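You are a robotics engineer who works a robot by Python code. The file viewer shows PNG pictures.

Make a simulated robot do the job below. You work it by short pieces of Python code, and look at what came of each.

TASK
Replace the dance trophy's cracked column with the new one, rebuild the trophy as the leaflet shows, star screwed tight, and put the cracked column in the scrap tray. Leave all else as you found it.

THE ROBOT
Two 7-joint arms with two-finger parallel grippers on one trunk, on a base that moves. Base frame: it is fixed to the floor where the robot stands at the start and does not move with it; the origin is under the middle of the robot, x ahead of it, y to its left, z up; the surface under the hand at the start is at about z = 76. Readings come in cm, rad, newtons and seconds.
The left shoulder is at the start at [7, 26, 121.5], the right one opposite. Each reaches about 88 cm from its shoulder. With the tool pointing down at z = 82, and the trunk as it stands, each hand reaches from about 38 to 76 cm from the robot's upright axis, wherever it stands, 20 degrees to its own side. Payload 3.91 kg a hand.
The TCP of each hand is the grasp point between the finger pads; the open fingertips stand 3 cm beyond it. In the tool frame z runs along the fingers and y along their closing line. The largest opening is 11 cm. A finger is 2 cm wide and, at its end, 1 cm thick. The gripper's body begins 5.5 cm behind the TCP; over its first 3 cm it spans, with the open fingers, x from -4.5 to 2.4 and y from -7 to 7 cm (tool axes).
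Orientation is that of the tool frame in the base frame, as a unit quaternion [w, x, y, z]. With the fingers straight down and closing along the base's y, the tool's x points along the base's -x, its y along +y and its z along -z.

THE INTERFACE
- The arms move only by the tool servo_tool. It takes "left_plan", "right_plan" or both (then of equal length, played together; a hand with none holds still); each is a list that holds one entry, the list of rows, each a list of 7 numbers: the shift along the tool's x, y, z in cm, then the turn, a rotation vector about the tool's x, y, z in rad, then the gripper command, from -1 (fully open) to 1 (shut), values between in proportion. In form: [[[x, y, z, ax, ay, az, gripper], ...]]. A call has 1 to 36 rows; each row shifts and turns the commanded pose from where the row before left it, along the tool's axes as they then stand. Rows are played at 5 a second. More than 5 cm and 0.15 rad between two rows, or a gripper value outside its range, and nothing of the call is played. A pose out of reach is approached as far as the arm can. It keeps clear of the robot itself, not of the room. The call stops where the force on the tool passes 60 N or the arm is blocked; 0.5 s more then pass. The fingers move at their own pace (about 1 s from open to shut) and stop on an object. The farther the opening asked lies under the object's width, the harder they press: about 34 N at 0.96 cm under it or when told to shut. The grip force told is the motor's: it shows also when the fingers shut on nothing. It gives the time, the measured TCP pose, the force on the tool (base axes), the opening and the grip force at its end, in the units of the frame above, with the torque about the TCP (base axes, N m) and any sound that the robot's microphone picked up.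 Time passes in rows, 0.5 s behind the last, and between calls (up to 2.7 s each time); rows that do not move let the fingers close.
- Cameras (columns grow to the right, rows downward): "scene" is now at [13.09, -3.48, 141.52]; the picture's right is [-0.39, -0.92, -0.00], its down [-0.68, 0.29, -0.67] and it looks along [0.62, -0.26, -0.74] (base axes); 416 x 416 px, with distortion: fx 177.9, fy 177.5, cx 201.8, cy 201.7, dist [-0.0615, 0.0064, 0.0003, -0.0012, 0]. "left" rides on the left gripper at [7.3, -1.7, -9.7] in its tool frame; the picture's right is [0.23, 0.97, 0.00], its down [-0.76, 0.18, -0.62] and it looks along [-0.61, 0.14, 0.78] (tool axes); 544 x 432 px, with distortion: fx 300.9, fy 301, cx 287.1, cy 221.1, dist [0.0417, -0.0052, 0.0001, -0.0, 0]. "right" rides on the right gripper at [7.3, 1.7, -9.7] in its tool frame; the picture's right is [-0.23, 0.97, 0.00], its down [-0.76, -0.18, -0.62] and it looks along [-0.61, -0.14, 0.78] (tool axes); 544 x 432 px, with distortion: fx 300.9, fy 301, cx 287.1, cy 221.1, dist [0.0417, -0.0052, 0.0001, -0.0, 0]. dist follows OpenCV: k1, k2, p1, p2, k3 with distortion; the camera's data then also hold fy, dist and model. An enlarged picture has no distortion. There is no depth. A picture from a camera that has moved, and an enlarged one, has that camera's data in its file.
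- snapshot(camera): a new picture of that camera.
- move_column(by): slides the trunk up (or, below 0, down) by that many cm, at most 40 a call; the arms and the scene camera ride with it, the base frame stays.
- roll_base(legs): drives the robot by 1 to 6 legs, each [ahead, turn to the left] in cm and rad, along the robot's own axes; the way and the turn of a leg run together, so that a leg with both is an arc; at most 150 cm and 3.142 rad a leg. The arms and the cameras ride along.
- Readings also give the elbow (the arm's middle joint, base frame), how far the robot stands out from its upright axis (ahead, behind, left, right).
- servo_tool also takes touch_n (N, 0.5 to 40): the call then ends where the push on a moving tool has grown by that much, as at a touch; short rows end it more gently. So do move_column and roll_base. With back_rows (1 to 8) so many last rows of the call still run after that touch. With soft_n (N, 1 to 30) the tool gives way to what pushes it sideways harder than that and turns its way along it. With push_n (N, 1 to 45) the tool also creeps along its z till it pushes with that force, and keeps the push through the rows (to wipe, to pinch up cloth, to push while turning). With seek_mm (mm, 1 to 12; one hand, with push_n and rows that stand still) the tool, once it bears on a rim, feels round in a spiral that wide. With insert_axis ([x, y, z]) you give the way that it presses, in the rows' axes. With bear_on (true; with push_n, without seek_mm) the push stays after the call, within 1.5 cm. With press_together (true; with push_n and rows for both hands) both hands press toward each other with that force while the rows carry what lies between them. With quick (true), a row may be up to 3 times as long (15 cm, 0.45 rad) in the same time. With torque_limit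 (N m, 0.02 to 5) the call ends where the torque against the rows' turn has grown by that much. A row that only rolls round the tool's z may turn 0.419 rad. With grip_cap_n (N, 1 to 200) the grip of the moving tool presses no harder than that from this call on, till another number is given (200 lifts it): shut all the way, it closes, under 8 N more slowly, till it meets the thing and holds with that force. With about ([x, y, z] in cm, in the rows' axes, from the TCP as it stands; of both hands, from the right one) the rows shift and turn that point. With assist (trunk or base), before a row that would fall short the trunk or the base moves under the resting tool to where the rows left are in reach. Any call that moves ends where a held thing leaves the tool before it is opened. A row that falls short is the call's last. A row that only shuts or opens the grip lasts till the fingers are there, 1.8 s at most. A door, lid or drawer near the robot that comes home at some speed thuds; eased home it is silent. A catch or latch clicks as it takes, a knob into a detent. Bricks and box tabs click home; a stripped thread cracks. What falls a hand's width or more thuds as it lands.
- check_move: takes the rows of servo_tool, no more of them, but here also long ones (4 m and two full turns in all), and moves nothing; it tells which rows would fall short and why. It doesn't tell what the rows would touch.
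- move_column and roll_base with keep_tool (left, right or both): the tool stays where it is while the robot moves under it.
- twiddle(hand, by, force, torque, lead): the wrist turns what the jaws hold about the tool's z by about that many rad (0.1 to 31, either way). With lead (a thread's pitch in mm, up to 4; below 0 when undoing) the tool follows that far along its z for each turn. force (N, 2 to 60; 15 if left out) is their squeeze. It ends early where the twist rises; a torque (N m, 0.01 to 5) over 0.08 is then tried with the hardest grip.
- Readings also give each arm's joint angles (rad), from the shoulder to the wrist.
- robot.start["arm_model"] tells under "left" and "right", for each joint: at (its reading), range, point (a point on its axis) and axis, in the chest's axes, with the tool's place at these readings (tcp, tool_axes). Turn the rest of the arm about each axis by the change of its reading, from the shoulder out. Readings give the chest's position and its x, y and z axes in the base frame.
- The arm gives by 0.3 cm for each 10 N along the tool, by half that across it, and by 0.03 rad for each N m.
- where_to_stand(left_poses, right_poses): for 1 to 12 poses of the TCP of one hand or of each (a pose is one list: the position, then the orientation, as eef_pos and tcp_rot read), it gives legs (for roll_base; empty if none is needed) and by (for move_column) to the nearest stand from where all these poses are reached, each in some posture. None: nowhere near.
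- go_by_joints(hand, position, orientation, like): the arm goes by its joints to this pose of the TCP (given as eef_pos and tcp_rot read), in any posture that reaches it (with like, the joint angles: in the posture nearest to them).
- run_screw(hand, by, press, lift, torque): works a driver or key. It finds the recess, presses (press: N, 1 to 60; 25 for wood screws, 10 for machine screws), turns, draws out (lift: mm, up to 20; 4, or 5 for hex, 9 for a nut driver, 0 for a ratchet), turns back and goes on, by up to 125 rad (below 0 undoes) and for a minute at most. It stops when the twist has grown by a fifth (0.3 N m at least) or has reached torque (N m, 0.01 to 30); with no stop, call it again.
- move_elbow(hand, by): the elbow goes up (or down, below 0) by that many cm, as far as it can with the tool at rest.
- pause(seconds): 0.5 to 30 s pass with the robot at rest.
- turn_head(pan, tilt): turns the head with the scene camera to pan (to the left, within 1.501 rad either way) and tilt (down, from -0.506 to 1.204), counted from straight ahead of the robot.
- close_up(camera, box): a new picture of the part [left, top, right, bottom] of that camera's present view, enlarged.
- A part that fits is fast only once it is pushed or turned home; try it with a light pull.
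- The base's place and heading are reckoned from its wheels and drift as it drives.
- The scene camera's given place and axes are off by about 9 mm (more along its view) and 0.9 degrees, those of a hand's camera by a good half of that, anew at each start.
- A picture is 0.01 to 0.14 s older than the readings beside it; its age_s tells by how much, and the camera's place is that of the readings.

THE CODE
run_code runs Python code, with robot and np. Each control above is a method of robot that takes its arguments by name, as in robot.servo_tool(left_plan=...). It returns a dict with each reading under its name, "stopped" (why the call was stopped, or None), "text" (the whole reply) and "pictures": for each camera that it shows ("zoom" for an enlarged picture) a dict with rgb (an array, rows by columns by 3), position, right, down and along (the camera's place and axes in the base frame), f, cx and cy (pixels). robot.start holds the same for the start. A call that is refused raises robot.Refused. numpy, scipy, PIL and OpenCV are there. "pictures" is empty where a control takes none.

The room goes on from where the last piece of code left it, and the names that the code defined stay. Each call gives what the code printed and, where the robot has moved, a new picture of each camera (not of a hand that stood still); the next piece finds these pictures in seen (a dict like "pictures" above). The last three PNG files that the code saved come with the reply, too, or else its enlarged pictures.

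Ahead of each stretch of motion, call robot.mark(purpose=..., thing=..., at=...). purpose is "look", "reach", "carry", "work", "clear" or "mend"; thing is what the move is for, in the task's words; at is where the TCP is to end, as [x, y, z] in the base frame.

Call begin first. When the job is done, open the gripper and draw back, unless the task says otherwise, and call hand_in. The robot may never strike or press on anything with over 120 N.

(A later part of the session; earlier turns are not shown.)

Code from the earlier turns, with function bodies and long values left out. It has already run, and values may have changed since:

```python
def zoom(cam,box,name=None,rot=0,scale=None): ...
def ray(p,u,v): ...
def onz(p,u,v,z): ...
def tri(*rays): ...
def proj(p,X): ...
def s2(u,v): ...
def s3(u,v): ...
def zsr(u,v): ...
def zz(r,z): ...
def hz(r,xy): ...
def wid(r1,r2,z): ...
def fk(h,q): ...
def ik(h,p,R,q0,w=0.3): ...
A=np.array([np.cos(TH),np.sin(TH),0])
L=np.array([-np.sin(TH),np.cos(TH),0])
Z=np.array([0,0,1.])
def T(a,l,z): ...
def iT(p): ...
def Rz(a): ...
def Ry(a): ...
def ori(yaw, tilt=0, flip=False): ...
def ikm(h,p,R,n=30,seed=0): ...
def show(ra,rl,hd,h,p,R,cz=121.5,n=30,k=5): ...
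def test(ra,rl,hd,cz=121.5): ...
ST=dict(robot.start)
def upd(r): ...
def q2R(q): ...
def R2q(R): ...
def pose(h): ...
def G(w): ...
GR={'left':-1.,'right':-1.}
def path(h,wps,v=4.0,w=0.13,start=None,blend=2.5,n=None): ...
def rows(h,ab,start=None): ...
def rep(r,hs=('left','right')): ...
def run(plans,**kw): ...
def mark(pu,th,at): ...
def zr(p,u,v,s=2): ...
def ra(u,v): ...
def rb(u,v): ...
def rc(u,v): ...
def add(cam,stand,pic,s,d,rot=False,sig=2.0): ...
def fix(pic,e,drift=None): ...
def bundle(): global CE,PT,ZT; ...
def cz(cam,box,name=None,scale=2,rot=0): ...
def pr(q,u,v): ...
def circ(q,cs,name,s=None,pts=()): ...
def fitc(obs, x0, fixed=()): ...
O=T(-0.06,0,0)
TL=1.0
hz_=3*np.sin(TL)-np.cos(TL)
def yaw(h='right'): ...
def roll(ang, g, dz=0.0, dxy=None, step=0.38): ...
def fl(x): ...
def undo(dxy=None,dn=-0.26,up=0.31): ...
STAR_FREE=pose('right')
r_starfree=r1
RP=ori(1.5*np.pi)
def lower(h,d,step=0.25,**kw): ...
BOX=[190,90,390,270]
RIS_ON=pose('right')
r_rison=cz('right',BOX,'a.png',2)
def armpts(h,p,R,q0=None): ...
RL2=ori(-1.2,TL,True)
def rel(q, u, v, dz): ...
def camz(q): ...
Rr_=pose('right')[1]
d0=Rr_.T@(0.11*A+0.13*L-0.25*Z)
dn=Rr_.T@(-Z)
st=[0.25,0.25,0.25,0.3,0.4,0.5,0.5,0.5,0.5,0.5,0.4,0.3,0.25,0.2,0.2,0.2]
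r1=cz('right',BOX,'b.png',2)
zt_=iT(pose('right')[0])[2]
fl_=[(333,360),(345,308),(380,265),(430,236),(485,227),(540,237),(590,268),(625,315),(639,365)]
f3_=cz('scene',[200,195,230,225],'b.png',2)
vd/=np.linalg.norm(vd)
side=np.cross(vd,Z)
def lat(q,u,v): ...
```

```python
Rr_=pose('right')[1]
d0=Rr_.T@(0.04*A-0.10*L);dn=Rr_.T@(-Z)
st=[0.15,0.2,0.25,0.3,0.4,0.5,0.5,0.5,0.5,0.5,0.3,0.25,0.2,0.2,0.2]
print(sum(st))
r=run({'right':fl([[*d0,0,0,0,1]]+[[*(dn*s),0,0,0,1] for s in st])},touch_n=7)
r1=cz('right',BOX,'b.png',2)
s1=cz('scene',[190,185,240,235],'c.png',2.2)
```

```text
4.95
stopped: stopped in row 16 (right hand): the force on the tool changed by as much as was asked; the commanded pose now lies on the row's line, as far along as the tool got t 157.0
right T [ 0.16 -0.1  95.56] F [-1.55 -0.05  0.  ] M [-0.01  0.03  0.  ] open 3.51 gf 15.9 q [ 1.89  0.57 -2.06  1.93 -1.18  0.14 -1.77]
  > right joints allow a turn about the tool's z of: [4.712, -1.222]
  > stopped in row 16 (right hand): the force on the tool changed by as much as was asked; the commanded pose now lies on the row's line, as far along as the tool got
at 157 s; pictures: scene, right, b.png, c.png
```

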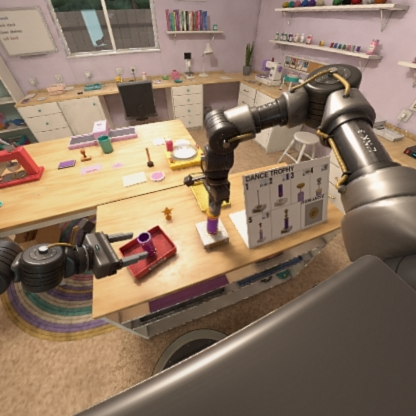

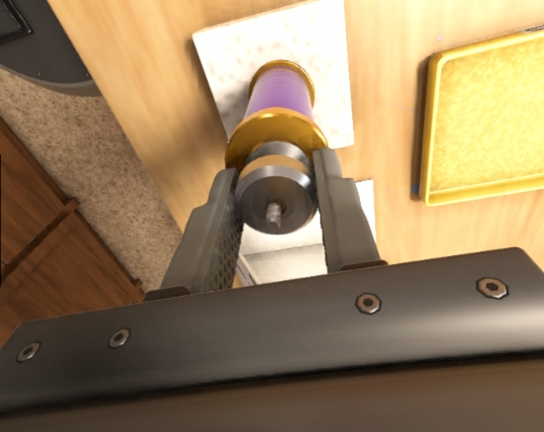

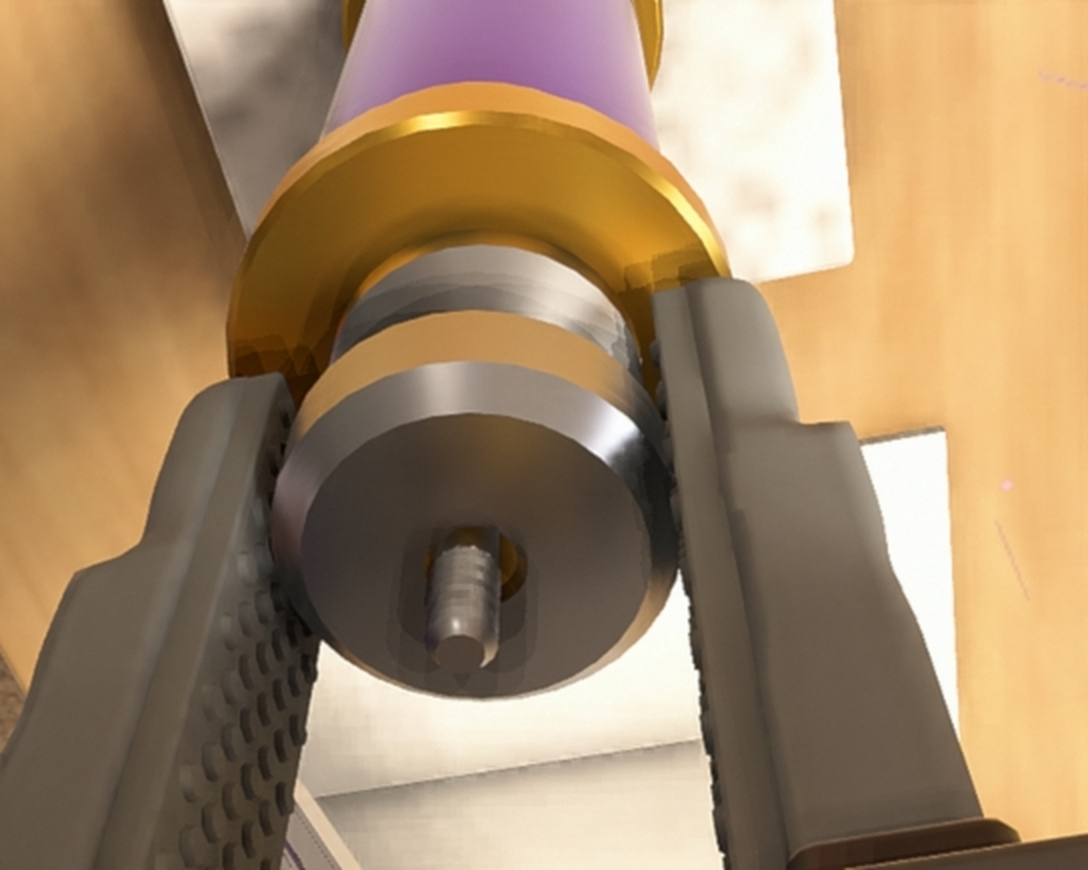

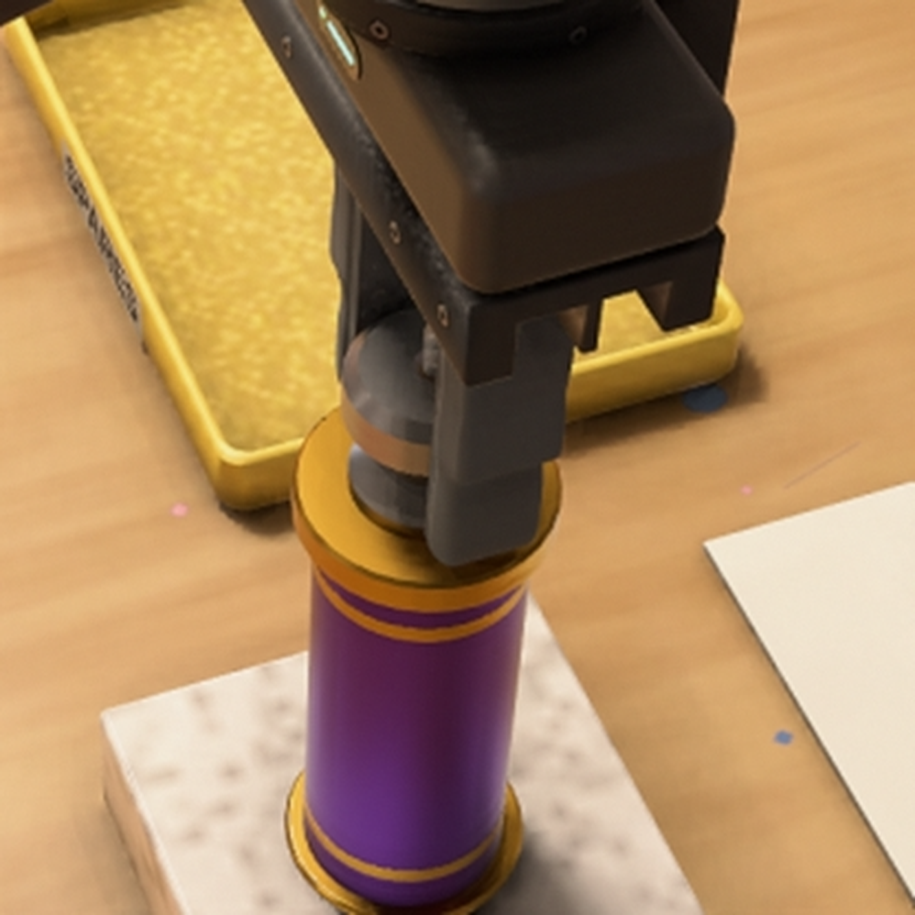

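```python
p0=pose('right')[0]
mark('clear','riser',p0+6*Z)
r=run({'right':[[0,0,0,0,0,0,G(5.0)]]})
P_STAR=T(15.8,15.25,81.72)
mark('reach','star',P_STAR)
st0=(T(0.1,-0.06,95.55),pose('right')[1]);p0=st0[0]
pth=path('right',[(p0+6*Z,None,None,2.8),(T(14,13.5,97),RP,G(3.6)),(P_STAR+7*Z,RP,None,3.5),(P_STAR,RP,None,2)],blend=2,start=st0)
rr=rows('right',pth,st0);c=robot.check_move(right_plan=[rr])['text'];print(len(rr),c)
if 'every' in c: r=run({'right':rr})
r1=cz('right',[190,100,390,280],'b.png',2)
```

```text
stopped: None t 157.8
right T [ 0.21 -0.11 95.57] F [-0.17 -0.47 -0.5 ] M [-0.02  0.01  0.01] open 5.02 gf 0.1 q [ 1.89  0.57 -2.06  1.93 -1.18  0.14 -1.77]
  > right joints allow a turn about the tool's z of: [4.712, -1.222]
16 every row is in reach
stopped: None t 161.3
right T [15.92 15.08 81.79] F [-0.03  0.1  -0.3 ] M [ 0.   -0.04  0.01] open 3.64 gf 0.1 q [ 1.49 -0.15 -2.36  0.58 -1.    0.57 -2.14]
  > right joints allow a turn about the tool's z of: [5.411, -1.047]
at 161 s; pictures: scene, right, b.png
```

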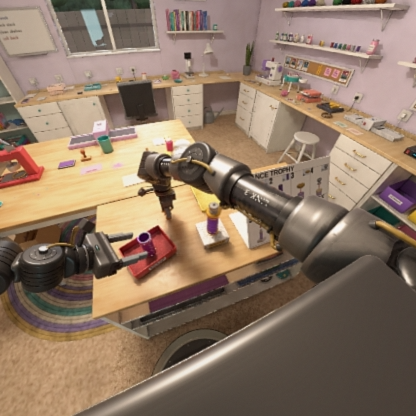

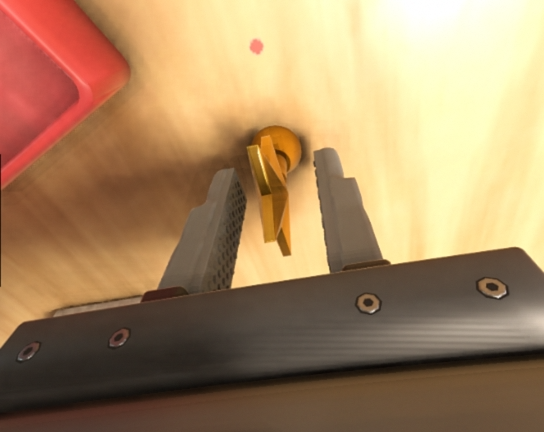

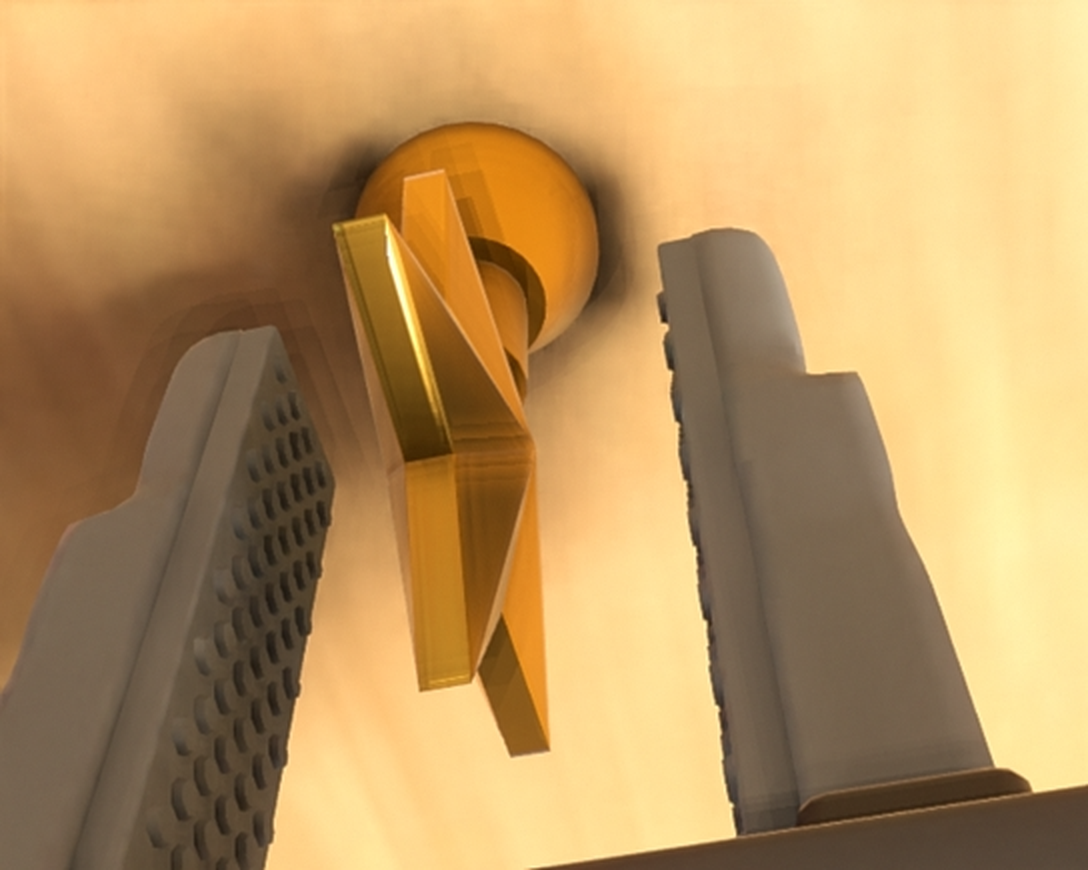

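```python
Rr_=pose('right')[1];d0=Rr_.T@(-0.14*A+0.12*L)
mark('carry','star',T(0,0,102.6))
r=run({'right':fl([[*d0,0,0,0,G(2.4)],[0,0,0,0,0,0,1]])},grip_cap_n=200)
r_star2=cz('right',[190,100,390,280],'a.png',2)
st0=(T(15.78,15.25,81.75),pose('right')[1]);p0=st0[0]
RW=ori(5.70)
pth=path('right',[(p0+6*Z,None,None,2.4),(T(13,11.5,103.5),ori(5.0),None),(T(0.04,0.0,105),RW,None,3.3),(T(0.04,0.0,102.7),RW,None,1.0)],blend=2,start=st0)
rr=rows('right',pth,st0)
bb=-np.cos(-1.2)*A-np.sin(-1.2)*L
PRESS2=O+bb*(2.0+hz_)+(79.5+dn_)*Z if False else O+bb*(2.0+3*np.sin(TL)-np.cos(TL))+(79.5+3*np.cos(TL)+np.sin(TL))*Z
pl=path('left',[(PRESS2+10*bb+8*Z,RL2,None,1.6),(PRESS2+1.0*Z,RL2,None,1.4)],n=len(pth))
rl=rows('left',pl)
c=robot.check_move(right_plan=[rr],left_plan=[rl])['text'];print(len(rr),c)
for a_,b_ in zip(pth,pl): print(iT(a_[0]),iT(b_[0]),iT(b_[0]+b_[1]@[7.3,-1.7,-9.7]))
```

```text
stopped: None t 162.0
right T [15.74 15.28 81.8 ] F [-1.09  0.5   0.3 ] M [-0.01  0.01  0.  ] open 1.27 gf 34.0 q [ 1.49 -0.15 -2.35  0.59 -1.    0.56 -2.14]
  > right joints allow a turn about the tool's z of: [5.411, -1.047]
17 every row is in reach
[15.78 15.25 82.32] [-7.73 28.41 96.85] [ -7.63  32.97 108.24]
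[15.78 15.25 83.97] [-7.48 26.94 96.19] [ -7.38  31.49 107.58]
[15.75 15.21 86.43] [-7.14 25.   95.32] [ -7.05  29.55 106.71]
[15.46 14.82 89.31] [-6.82 23.13 94.49] [ -6.73  27.68 105.87]
[14.89 14.05 92.78] [-6.49 21.26 93.65] [ -6.41  25.81 105.03]
[14.26 13.19 96.38] [-6.17 19.4  92.81] [ -6.09  23.94 104.2 ]
[ 13.58  12.29 100.17] [-5.83 17.45 91.94] [ -5.76  22.   103.33]
[ 12.45  11.08 102.77] [-5.51 15.59 91.11] [ -5.45  20.13 102.49]
[ 10.54   9.32 103.78] [-5.17 13.76 90.25] [ -5.11  18.31 101.63]
[  8.26   7.29 104.05] [-4.72 12.17 89.3 ] [ -4.66  16.72 100.68]
[  5.86   5.16 104.33] [-4.17 10.72 88.22] [-4.11 15.26 99.61]
[  3.58   3.14 104.59] [-3.63  9.33 87.18] [-3.57 13.88 98.57]
[  1.43   1.24 104.78] [-3.09  7.95 86.14] [-3.03 12.49 97.53]
[  0.24   0.18 104.47] [-2.55  6.56 85.1 ] [-2.5  11.11 96.49]
[  0.04  -0.   103.58] [-1.99  5.12 84.02] [-1.94  9.67 95.41]
[  0.04  -0.   102.91] [-1.58  4.06 83.22] [-1.52  8.61 94.61]
[  0.04  -0.   102.7 ] [-1.44  3.71 82.96] [-1.39  8.26 94.35]
at 162 s; pictures: scene, right, a.png
```

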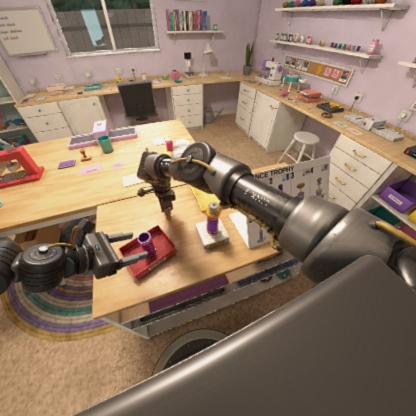

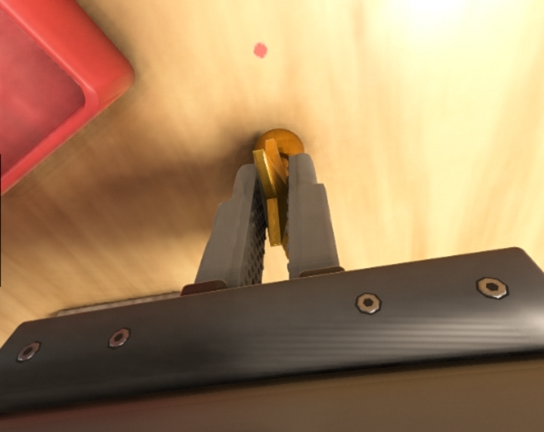

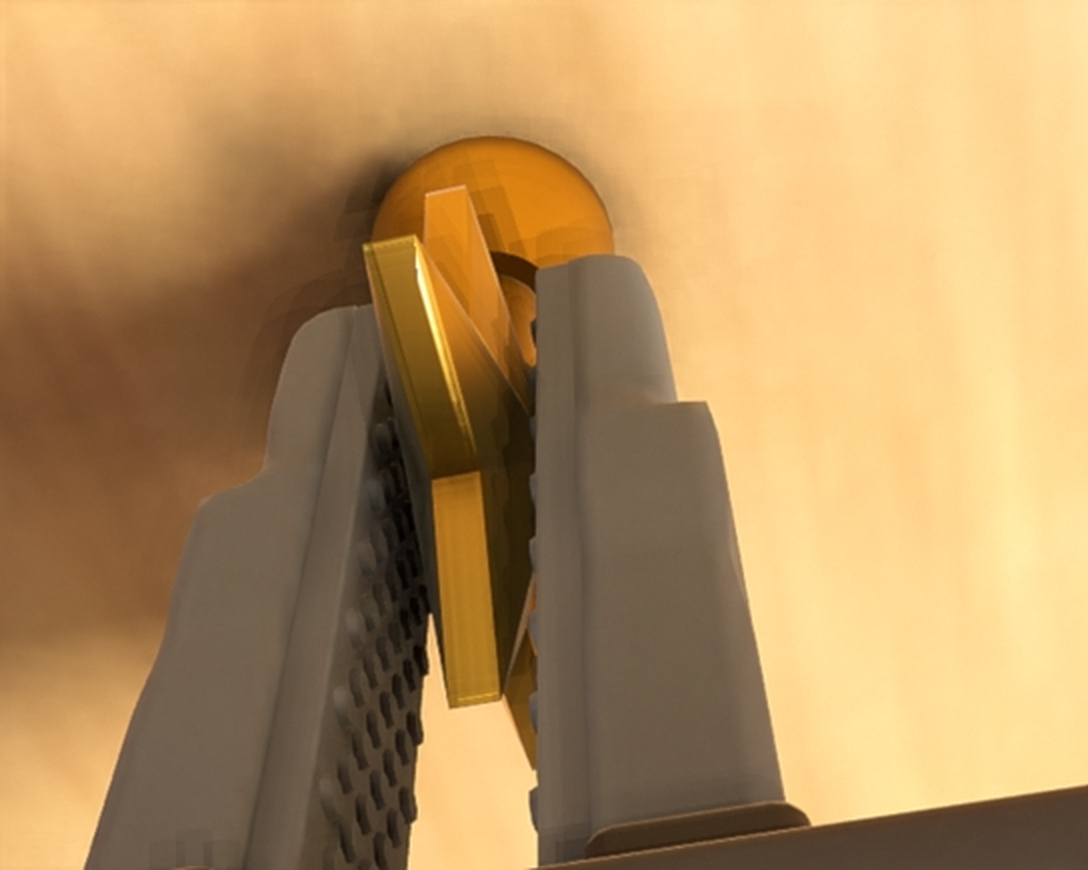

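```python
r=run({'right':rr,'left':rl})
r1=cz('right',[190,60,390,240],'a.png',2)
s1=cz('scene',[195,190,235,230],'b.png',2.2)
l1=cz('left',[140,60,420,280],'c.png',2)
```

```text
stopped: None t 165.9
right T [  0.05   0.02 102.55] F [ 0.17 -0.57 -0.4 ] M [ 0.01  0.02 -0.01] open 1.27 gf 34.1 q [ 2.12  0.54 -2.17  1.97 -1.11  0.32 -2.7 ]
left T [-1.45  3.68 82.9 ] F [-0.28  0.23 -0.6 ] M [0.04 0.02 0.01] open 7.42 gf 0.1 q [ 0.96  0.04 -1.57  1.45 -0.32 -0.4  -2.05]
  > left joints allow a turn about the tool's z of: [1.745, -2.618]
  > right joints allow a turn about the tool's z of: [5.76, -0.349]
at 166 s; pictures: scene, right, left, a.png, b.png, c.png
```

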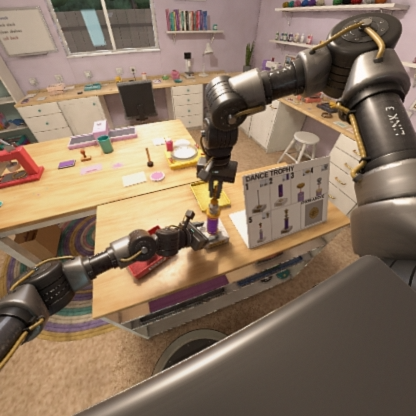

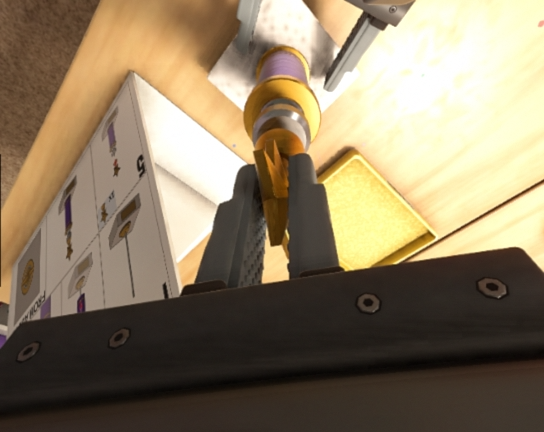

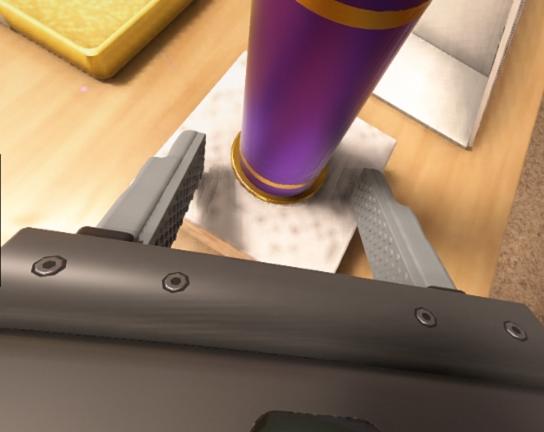

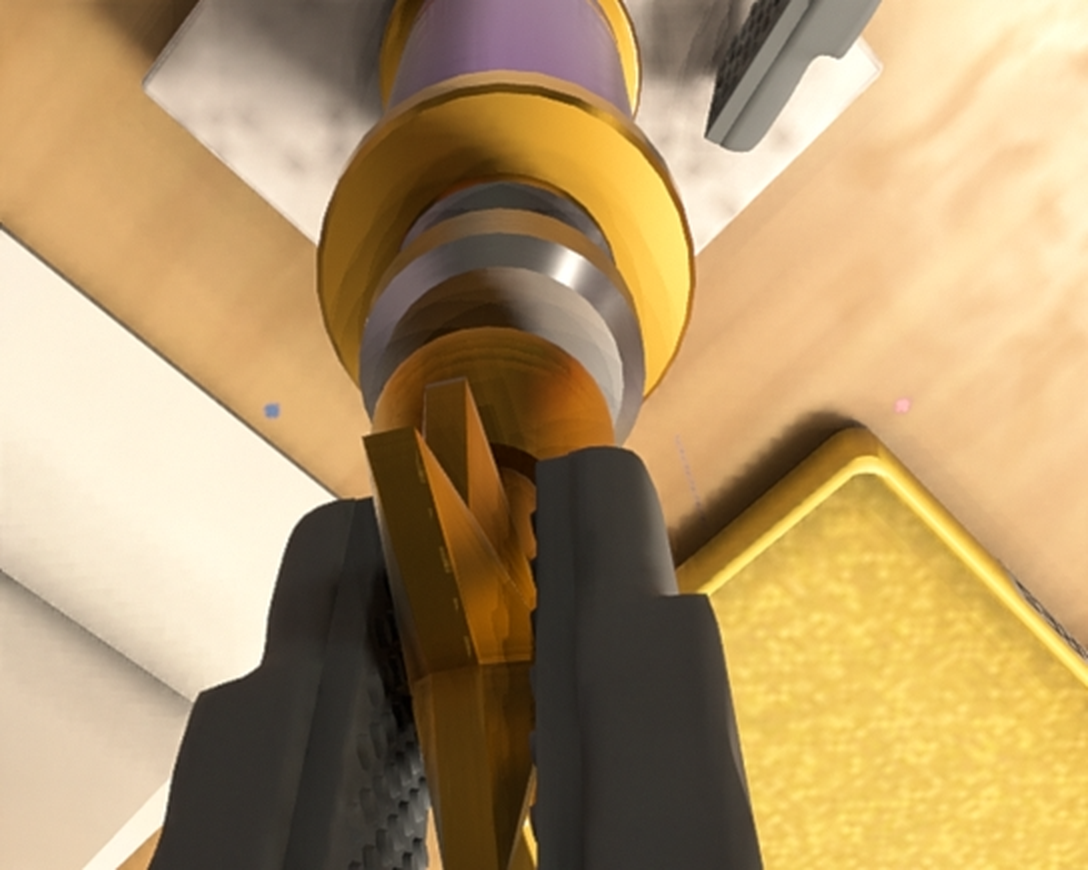

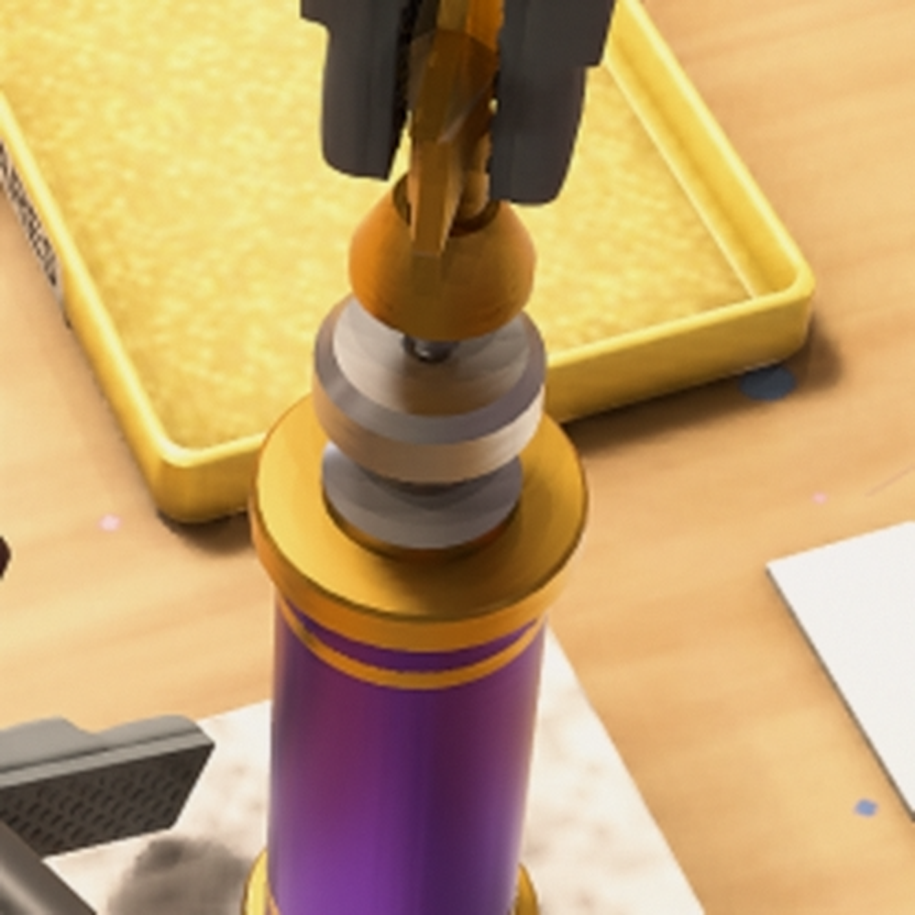

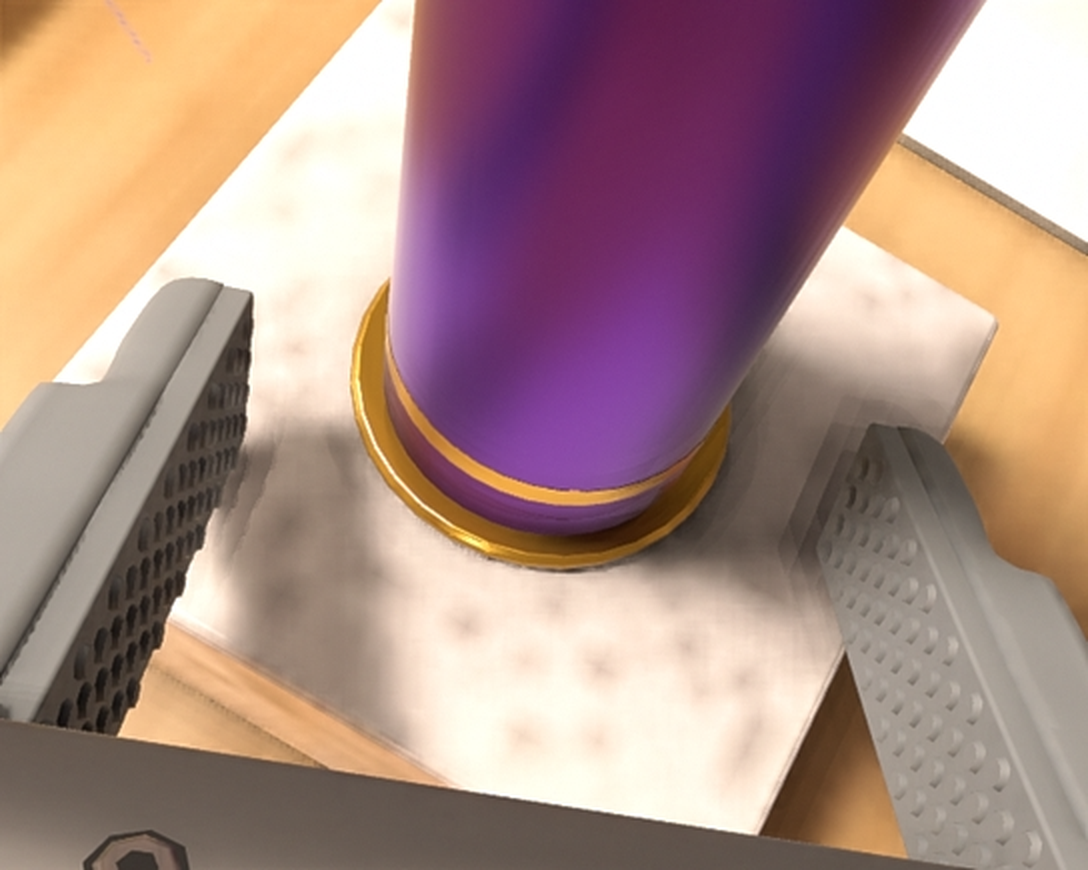

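```python
zt_=iT(pose('right')[0])[2]
print('now foot',fitc([(r1,[(374,420),(392,375),(435,338),(492,326),(550,340),(595,380),(613,435)])],[0,0,zt_-5.9,1.3],fixed=(2,)))
print('now cap',fitc([(r1,[(317,272),(340,180),(410,108),(505,83),(600,108),(670,180),(696,275),(675,360),(345,365)])],[0,0,91.5,2.7],fixed=(2,)))
print('now riser',fitc([(r1,[(381,385),(398,325),(445,281),(502,267),(560,281),(605,325),(623,385)])],[0,0,94.8,1.5],fixed=(2,)))
zf=iT(STAR_FREE[0])[2];q=r_starfree
print('ref foot',fitc([(q,[(374,228),(392,188),(435,151),(492,140),(550,153),(595,193),(613,248)])],[0,0,zf-5.9,1.3],fixed=(2,)))
print('ref cap',fitc([(q,[(301,108),(312,40),(332,0),(668,0),(688,45),(697,112),(680,195),(322,198)])],[0,0,91.5,2.7],fixed=(2,)))
print('S foot',lat(s1,349,262),lat(s1,536,266),'rod',lat(s1,414,350),lat(s1,448,352),'riser',lat(s1,313,370),lat(s1,547,372),'cap',lat(s1,250,510),lat(s1,590,510))
print('S foot fit',fitc([(s1,[(349,262),(358,298),(390,329),(440,342),(495,329),(528,298),(536,266)])],[0,0,zt_-5.9,1.3],fixed=(2,)))
print('S riser fit',fitc([(s1,[(333,345),(345,382),(380,408),(430,417),(485,405),(518,380),(529,345)])],[0,0,94.8,1.5],fixed=(2,)))
p,R=pose('left');down=R.T@(-Z)
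mark('work','hold trophy base',PRESS2)
r=run({'left':fl([[*(down*0.42),0,0,0,GR['left']]]*2+[[0,0,0,0,0,0,GR['left']]]*8)},push_n=24,insert_axis=[float(x) for x in down],bear_on=True)
s2_=cz('scene',[195,190,235,230],'b.png',2.2)
```

```text
now foot (array([-0.19,  0.14, 96.65,  1.39]), 0.0028138107270852166)
now cap (array([-0.11,  0.21, 91.5 ,  2.7 ]), 0.009117171410502833)
now riser (array([-0.04,  0.1 , 94.8 ,  1.52]), 0.008435872240606416)
ref foot (array([ 0.03, -0.04, 95.48,  1.41]), 0.0053673219080004895)
ref cap (array([-0.01,  0.02, 91.5 ,  2.75]), 0.018354634251658796)
S foot [-1.22 96.8 ] [ 1.56 97.01] rod [-0.16 94.95] [ 0.36 94.96] riser [-1.69 94.32] [ 1.89 94.68] cap [-2.61 90.84] [ 2.8  91.49]
S foot fit (array([ 0.  , -0.19, 96.65,  1.4 ]), 0.023304803575012554)
S riser fit (array([ 0.24, -0.19, 94.8 ,  1.51]), 0.024733801092937626)
stopped: None t 168.2
left T [-1.51  3.52 82.15] F [-0.92 -0.07 24.  ] M [-0.48 -0.19  0.05] open 7.42 gf 0.1 q [ 0.93  0.04 -1.58  1.41 -0.26 -0.36 -2.1 ]
  > left joints allow a turn about the tool's z of: [1.745, -2.443]
at 168 s; pictures: scene, left, b.png
```

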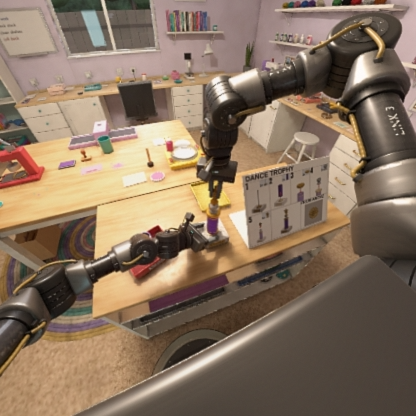

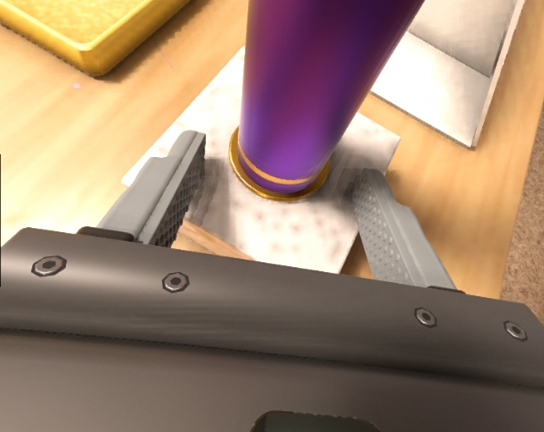

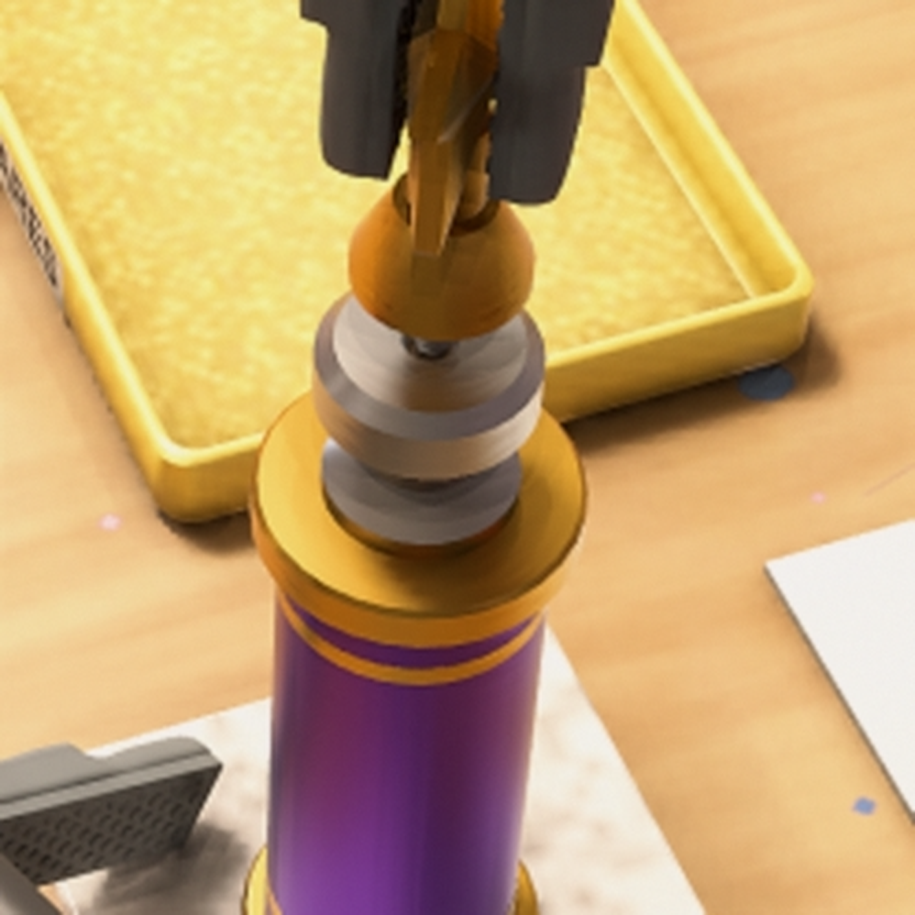

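```python
Rr_=pose('right')[1]
d0=Rr_.T@(0.07*A-0.15*Z);dn=Rr_.T@(-Z)
mark('carry','star',T(0.05,0,101.15))
r=run({'right':fl([[*d0,0,0,0,1]]+[[*(dn*0.18),0,0,0,1]]*10)},touch_n=5)
r1=cz('right',[190,100,390,280],'a.png',2)
s1=cz('scene',[195,190,235,230],'b.png',2.2)
```

```text
stopped: stopped in row 9 (right hand): the force on the tool changed by as much as was asked; the commanded pose now lies on the row's line, as far along as the tool got t 170.6
right T [ -0.09   0.13 101.42] F [ 1.93 -1.19  0.4 ] M [-0.04 -0.   -0.01] open 1.27 gf 33.2 q [ 2.09  0.54 -2.18  1.96 -1.1   0.29 -2.71]
  > right joints allow a turn about the tool's z of: [5.76, -0.349]
  > stopped in row 9 (right hand): the force on the tool changed by as much as was asked; the commanded pose now lies on the row's line, as far along as the tool got
at 171 s; pictures: scene, right, a.png, b.png
```

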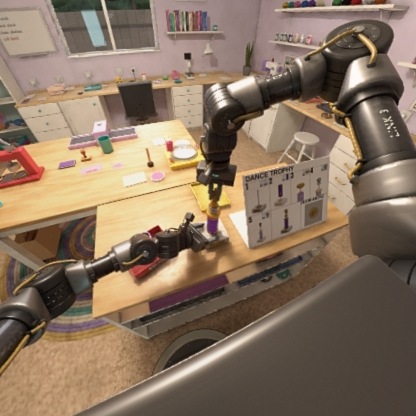

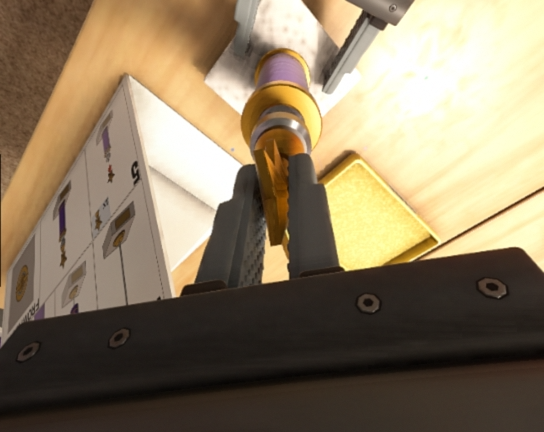

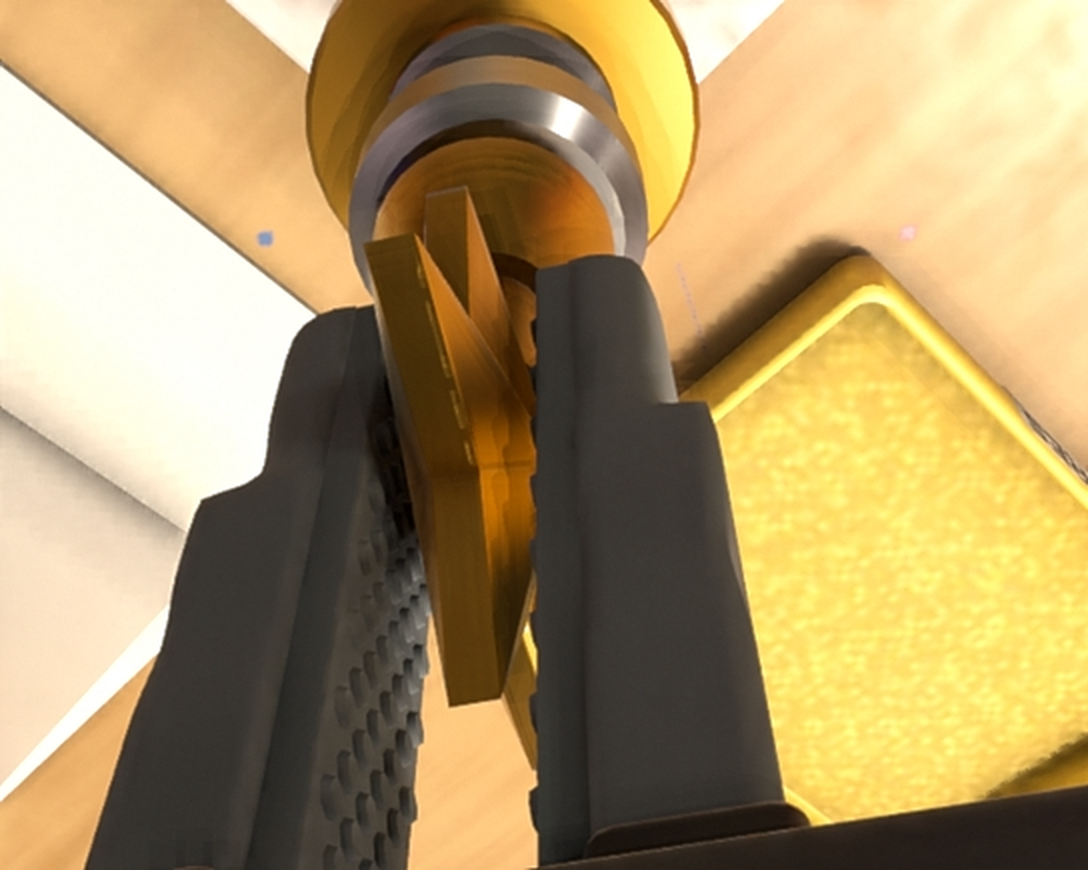

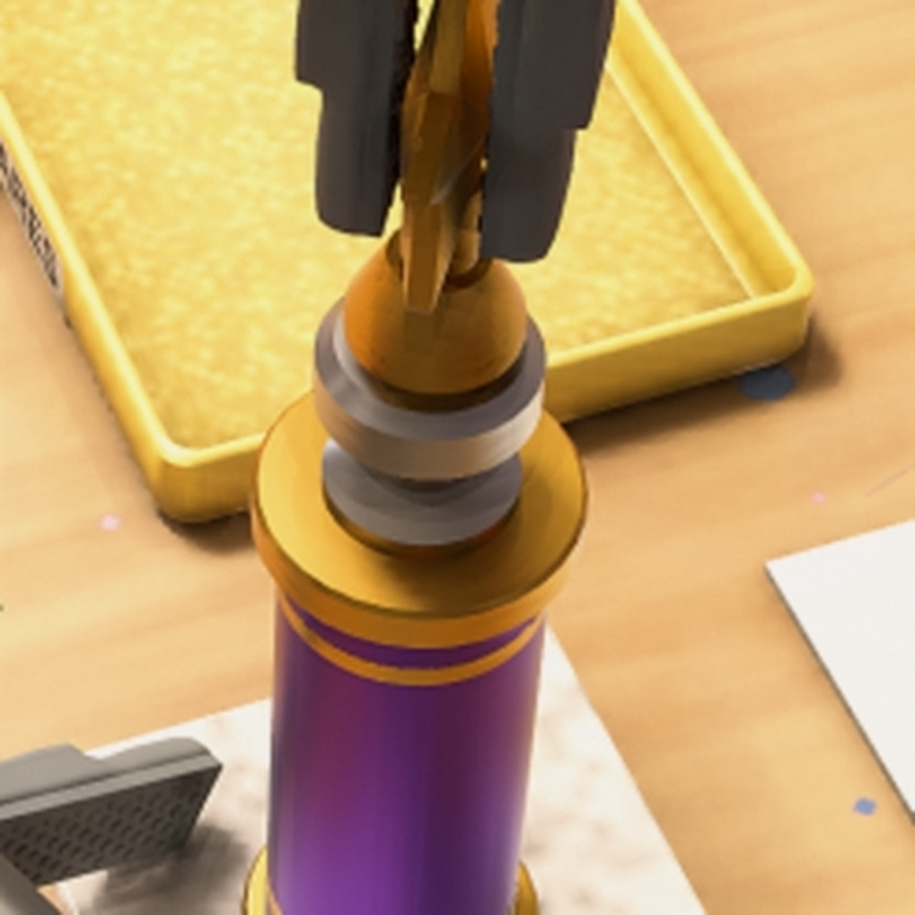

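```python
mark('work','screw star tight',T(0.05,0,100.8))
Rr_=pose('right')[1];d0=Rr_.T@(0.03*A-0.02*L+0.14*Z)
r=run({'right':fl([[*d0,0,0,0.1,1],[0,0,0,0,0,0.33,1],[0,0,0,0,0,0.33,1],[0,0,0,0,0,0.1,1]])},torque_limit=0.3)
print(yaw())
Y_ENG=yaw()
a_=yaw()-0.5
n=int(np.ceil((a_-0.24)/0.36))
r=run({'right':fl([[0,0,0.22,0,0,0.02,1],[0,0,0.14,0,0,0.1,1]]+[[0,0,0,0,0,(a_-0.24)/n,1]]*n+[[0,0,0.02,0,0,0.12,1]]+[[0,0,0,0,0,0,1]]*2)},torque_limit=0.3)
print(yaw())
r1=cz('right',[190,100,390,280],'a.png',2)
s1=cz('scene',[195,190,235,230],'b.png',2.2)
```

```text
stopped: None t 171.7
right T [ -0.01   0.1  101.41] F [ 2.3  -0.35 -4.  ] M [0.   0.03 0.04] open 1.27 gf 34.0 q [ 2.05  0.55 -2.11  1.96 -1.16  0.27 -1.86]
  > right joints allow a turn about the tool's z of: [4.887, -1.222]
4.841695208276418
stopped: None t 175.1
right T [ -0.06   0.02 101.33] F [ 0.87 -2.87  2.  ] M [-0.01 -0.01  0.05] open 1.27 gf 34.4 q [ 2.    0.57 -2.02  1.95 -1.25  0.26  2.47]
  > right joints allow a turn about the tool's z of: [0.524, -5.585]
0.4933496412410799
at 175 s; pictures: scene, right, a.png, b.png
```

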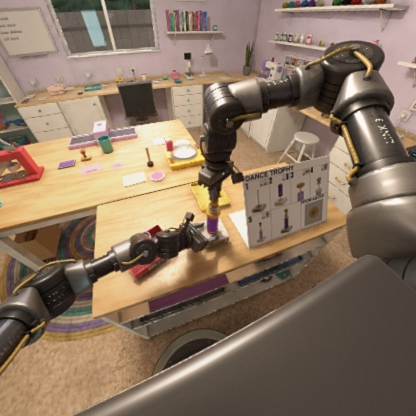

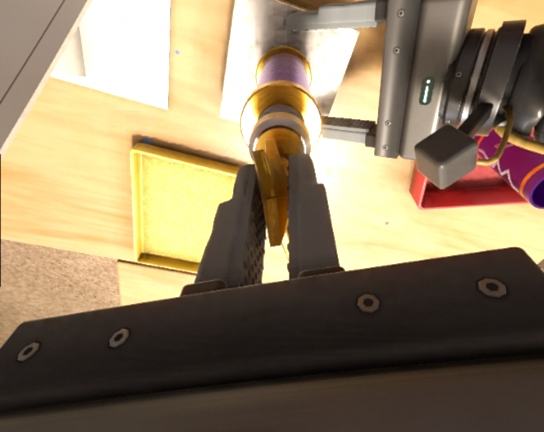

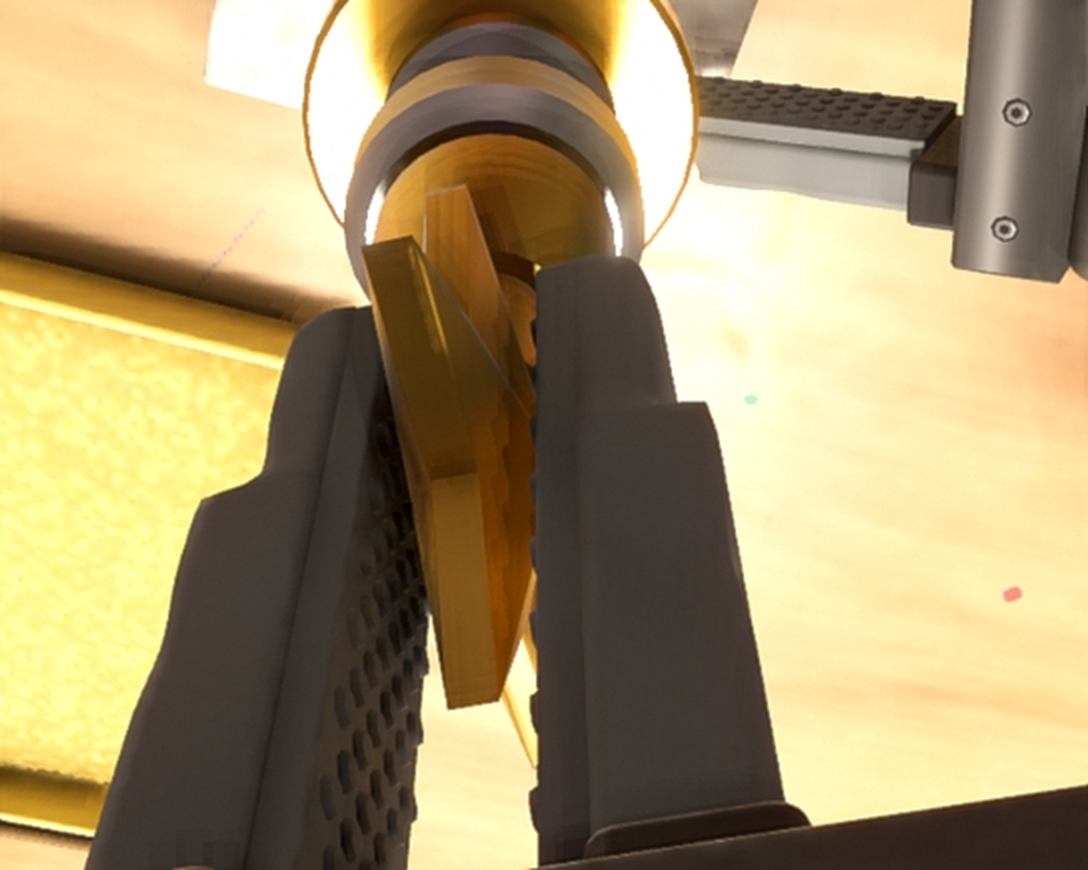

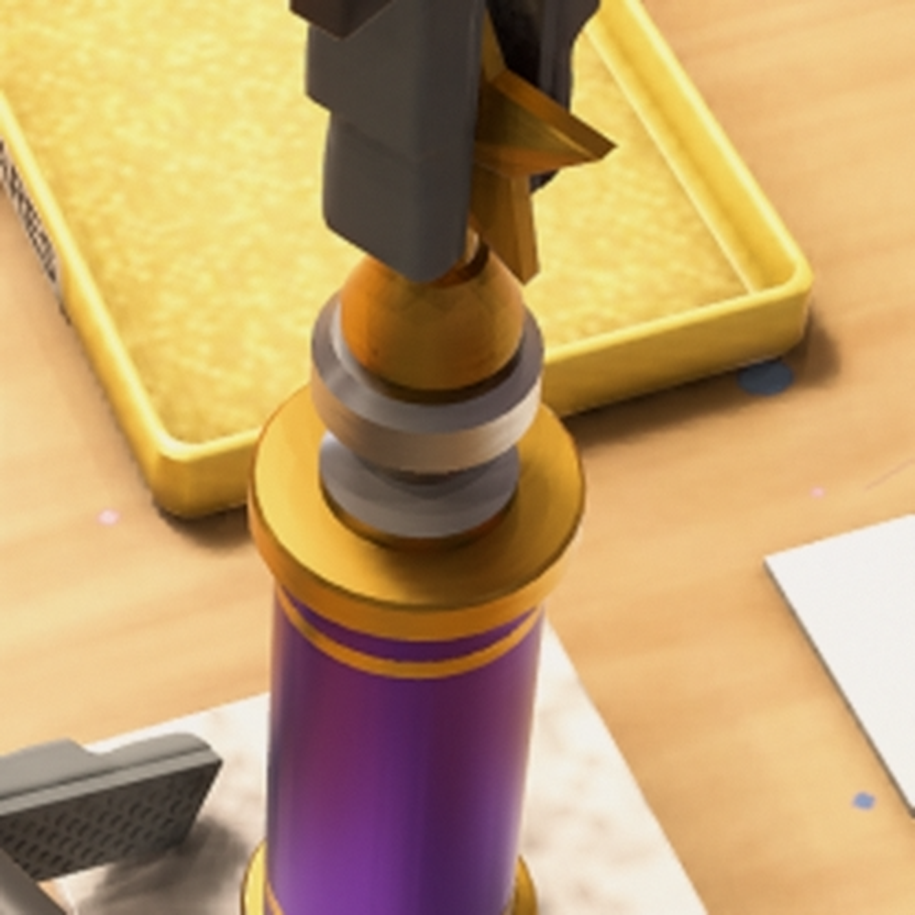

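```python
TIN=[5.70-yaw()]
def doup(dxy=None,up=0.04,dn=-0.09,tl=0.2):
    g=G(7.0)
    rw=[[0,0,0,0,0,0,g]]+roll(np.pi,g,up,dxy)+[[0,0,0,0,0,0,1.0]]+roll(-np.pi,1.0,dn,step=0.36)+[[0,0,0,0,0,0,1.0]]*2
    r=run({'right':fl(rw)},torque_limit=tl);TIN.append(np.pi);print(yaw(),sum(TIN)/2/np.pi);return r
for i in range(5):
    F=np.array(ST['right_wrist_force']);dxy=np.r_[F[:2]*0.008,0]
    r=doup(dxy)
    if r['stopped'] or abs(r['right_wrist_torque'][2])>0.13 or np.linalg.norm(r['right_wrist_force'])>12: break
rep(r,('left',))
r1=cz('right',[190,100,390,280],'a.png',2)
s1=cz('scene',[195,190,235,230],'b.png',2.2)
```

```text
stopped: None t 182.5
right T [  0.1    0.08 101.16] F [ 2.25 -1.2   1.9 ] M [0.05 0.05 0.05] open 1.27 gf 34.0 q [ 2.    0.58 -2.02  1.95 -1.25  0.25  2.47]
  > right joints allow a turn about the tool's z of: [0.524, -5.585]
0.4933529820136709 1.3286641415476725
stopped: None t 189.3
right T [ -0.03   0.04 101.17] F [ 2.15 -2.27  2.5 ] M [-0.06 -0.12  0.04] open 1.27 gf 33.7 q [ 2.    0.58 -2.02  1.95 -1.25  0.25  2.47]
  > right joints allow a turn about the tool's z of: [0.524, -5.585]
0.493346694677799 1.8286641415476725
stopped: None t 195.8
right T [  0.07   0.11 100.99] F [1.94 1.53 0.  ] M [-0.09 -0.1   0.01] open 1.27 gf 34.2 q [ 2.    0.57 -2.04  1.95 -1.23  0.25  2.47]
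  > right joints allow a turn about the tool's z of: [0.524, -5.585]
0.4933496412410799 2.3286641415476725
stopped: None t 202.4
right T [  0.02   0.08 100.98] F [-0.94 -0.7   2.2 ] M [-0.1  -0.11 -0.03] open 1.27 gf 34.1 q [ 2.    0.57 -2.04  1.95 -1.23  0.26  2.47]
  > right joints allow a turn about the tool's z of: [0.524, -5.585]
0.49135163841042073 2.8286641415476725
stopped: None t 209.2
right T [ -0.05   0.08 100.92] F [-0.36 -0.53  2.7 ] M [0.01 0.02 0.03] open 1.27 gf 33.6 q [ 1.99  0.58 -2.02  1.95 -1.24  0.25  2.47]
  > right joints allow a turn about the tool's z of: [0.524, -5.585]
0.4973299154380347 3.3286641415476725
stopped: None t 209.2
left T [-1.54  3.5  82.14] F [-0.46 -0.56 24.6 ] M [-0.48 -0.11 -0.03] open 7.42 gf 0.1 q [ 0.93  0.04 -1.58  1.41 -0.26 -0.36 -2.09]
  > right joints allow a turn about the tool's z of: [0.524, -5.585]
at 209 s; pictures: scene, a.png, b.png
```

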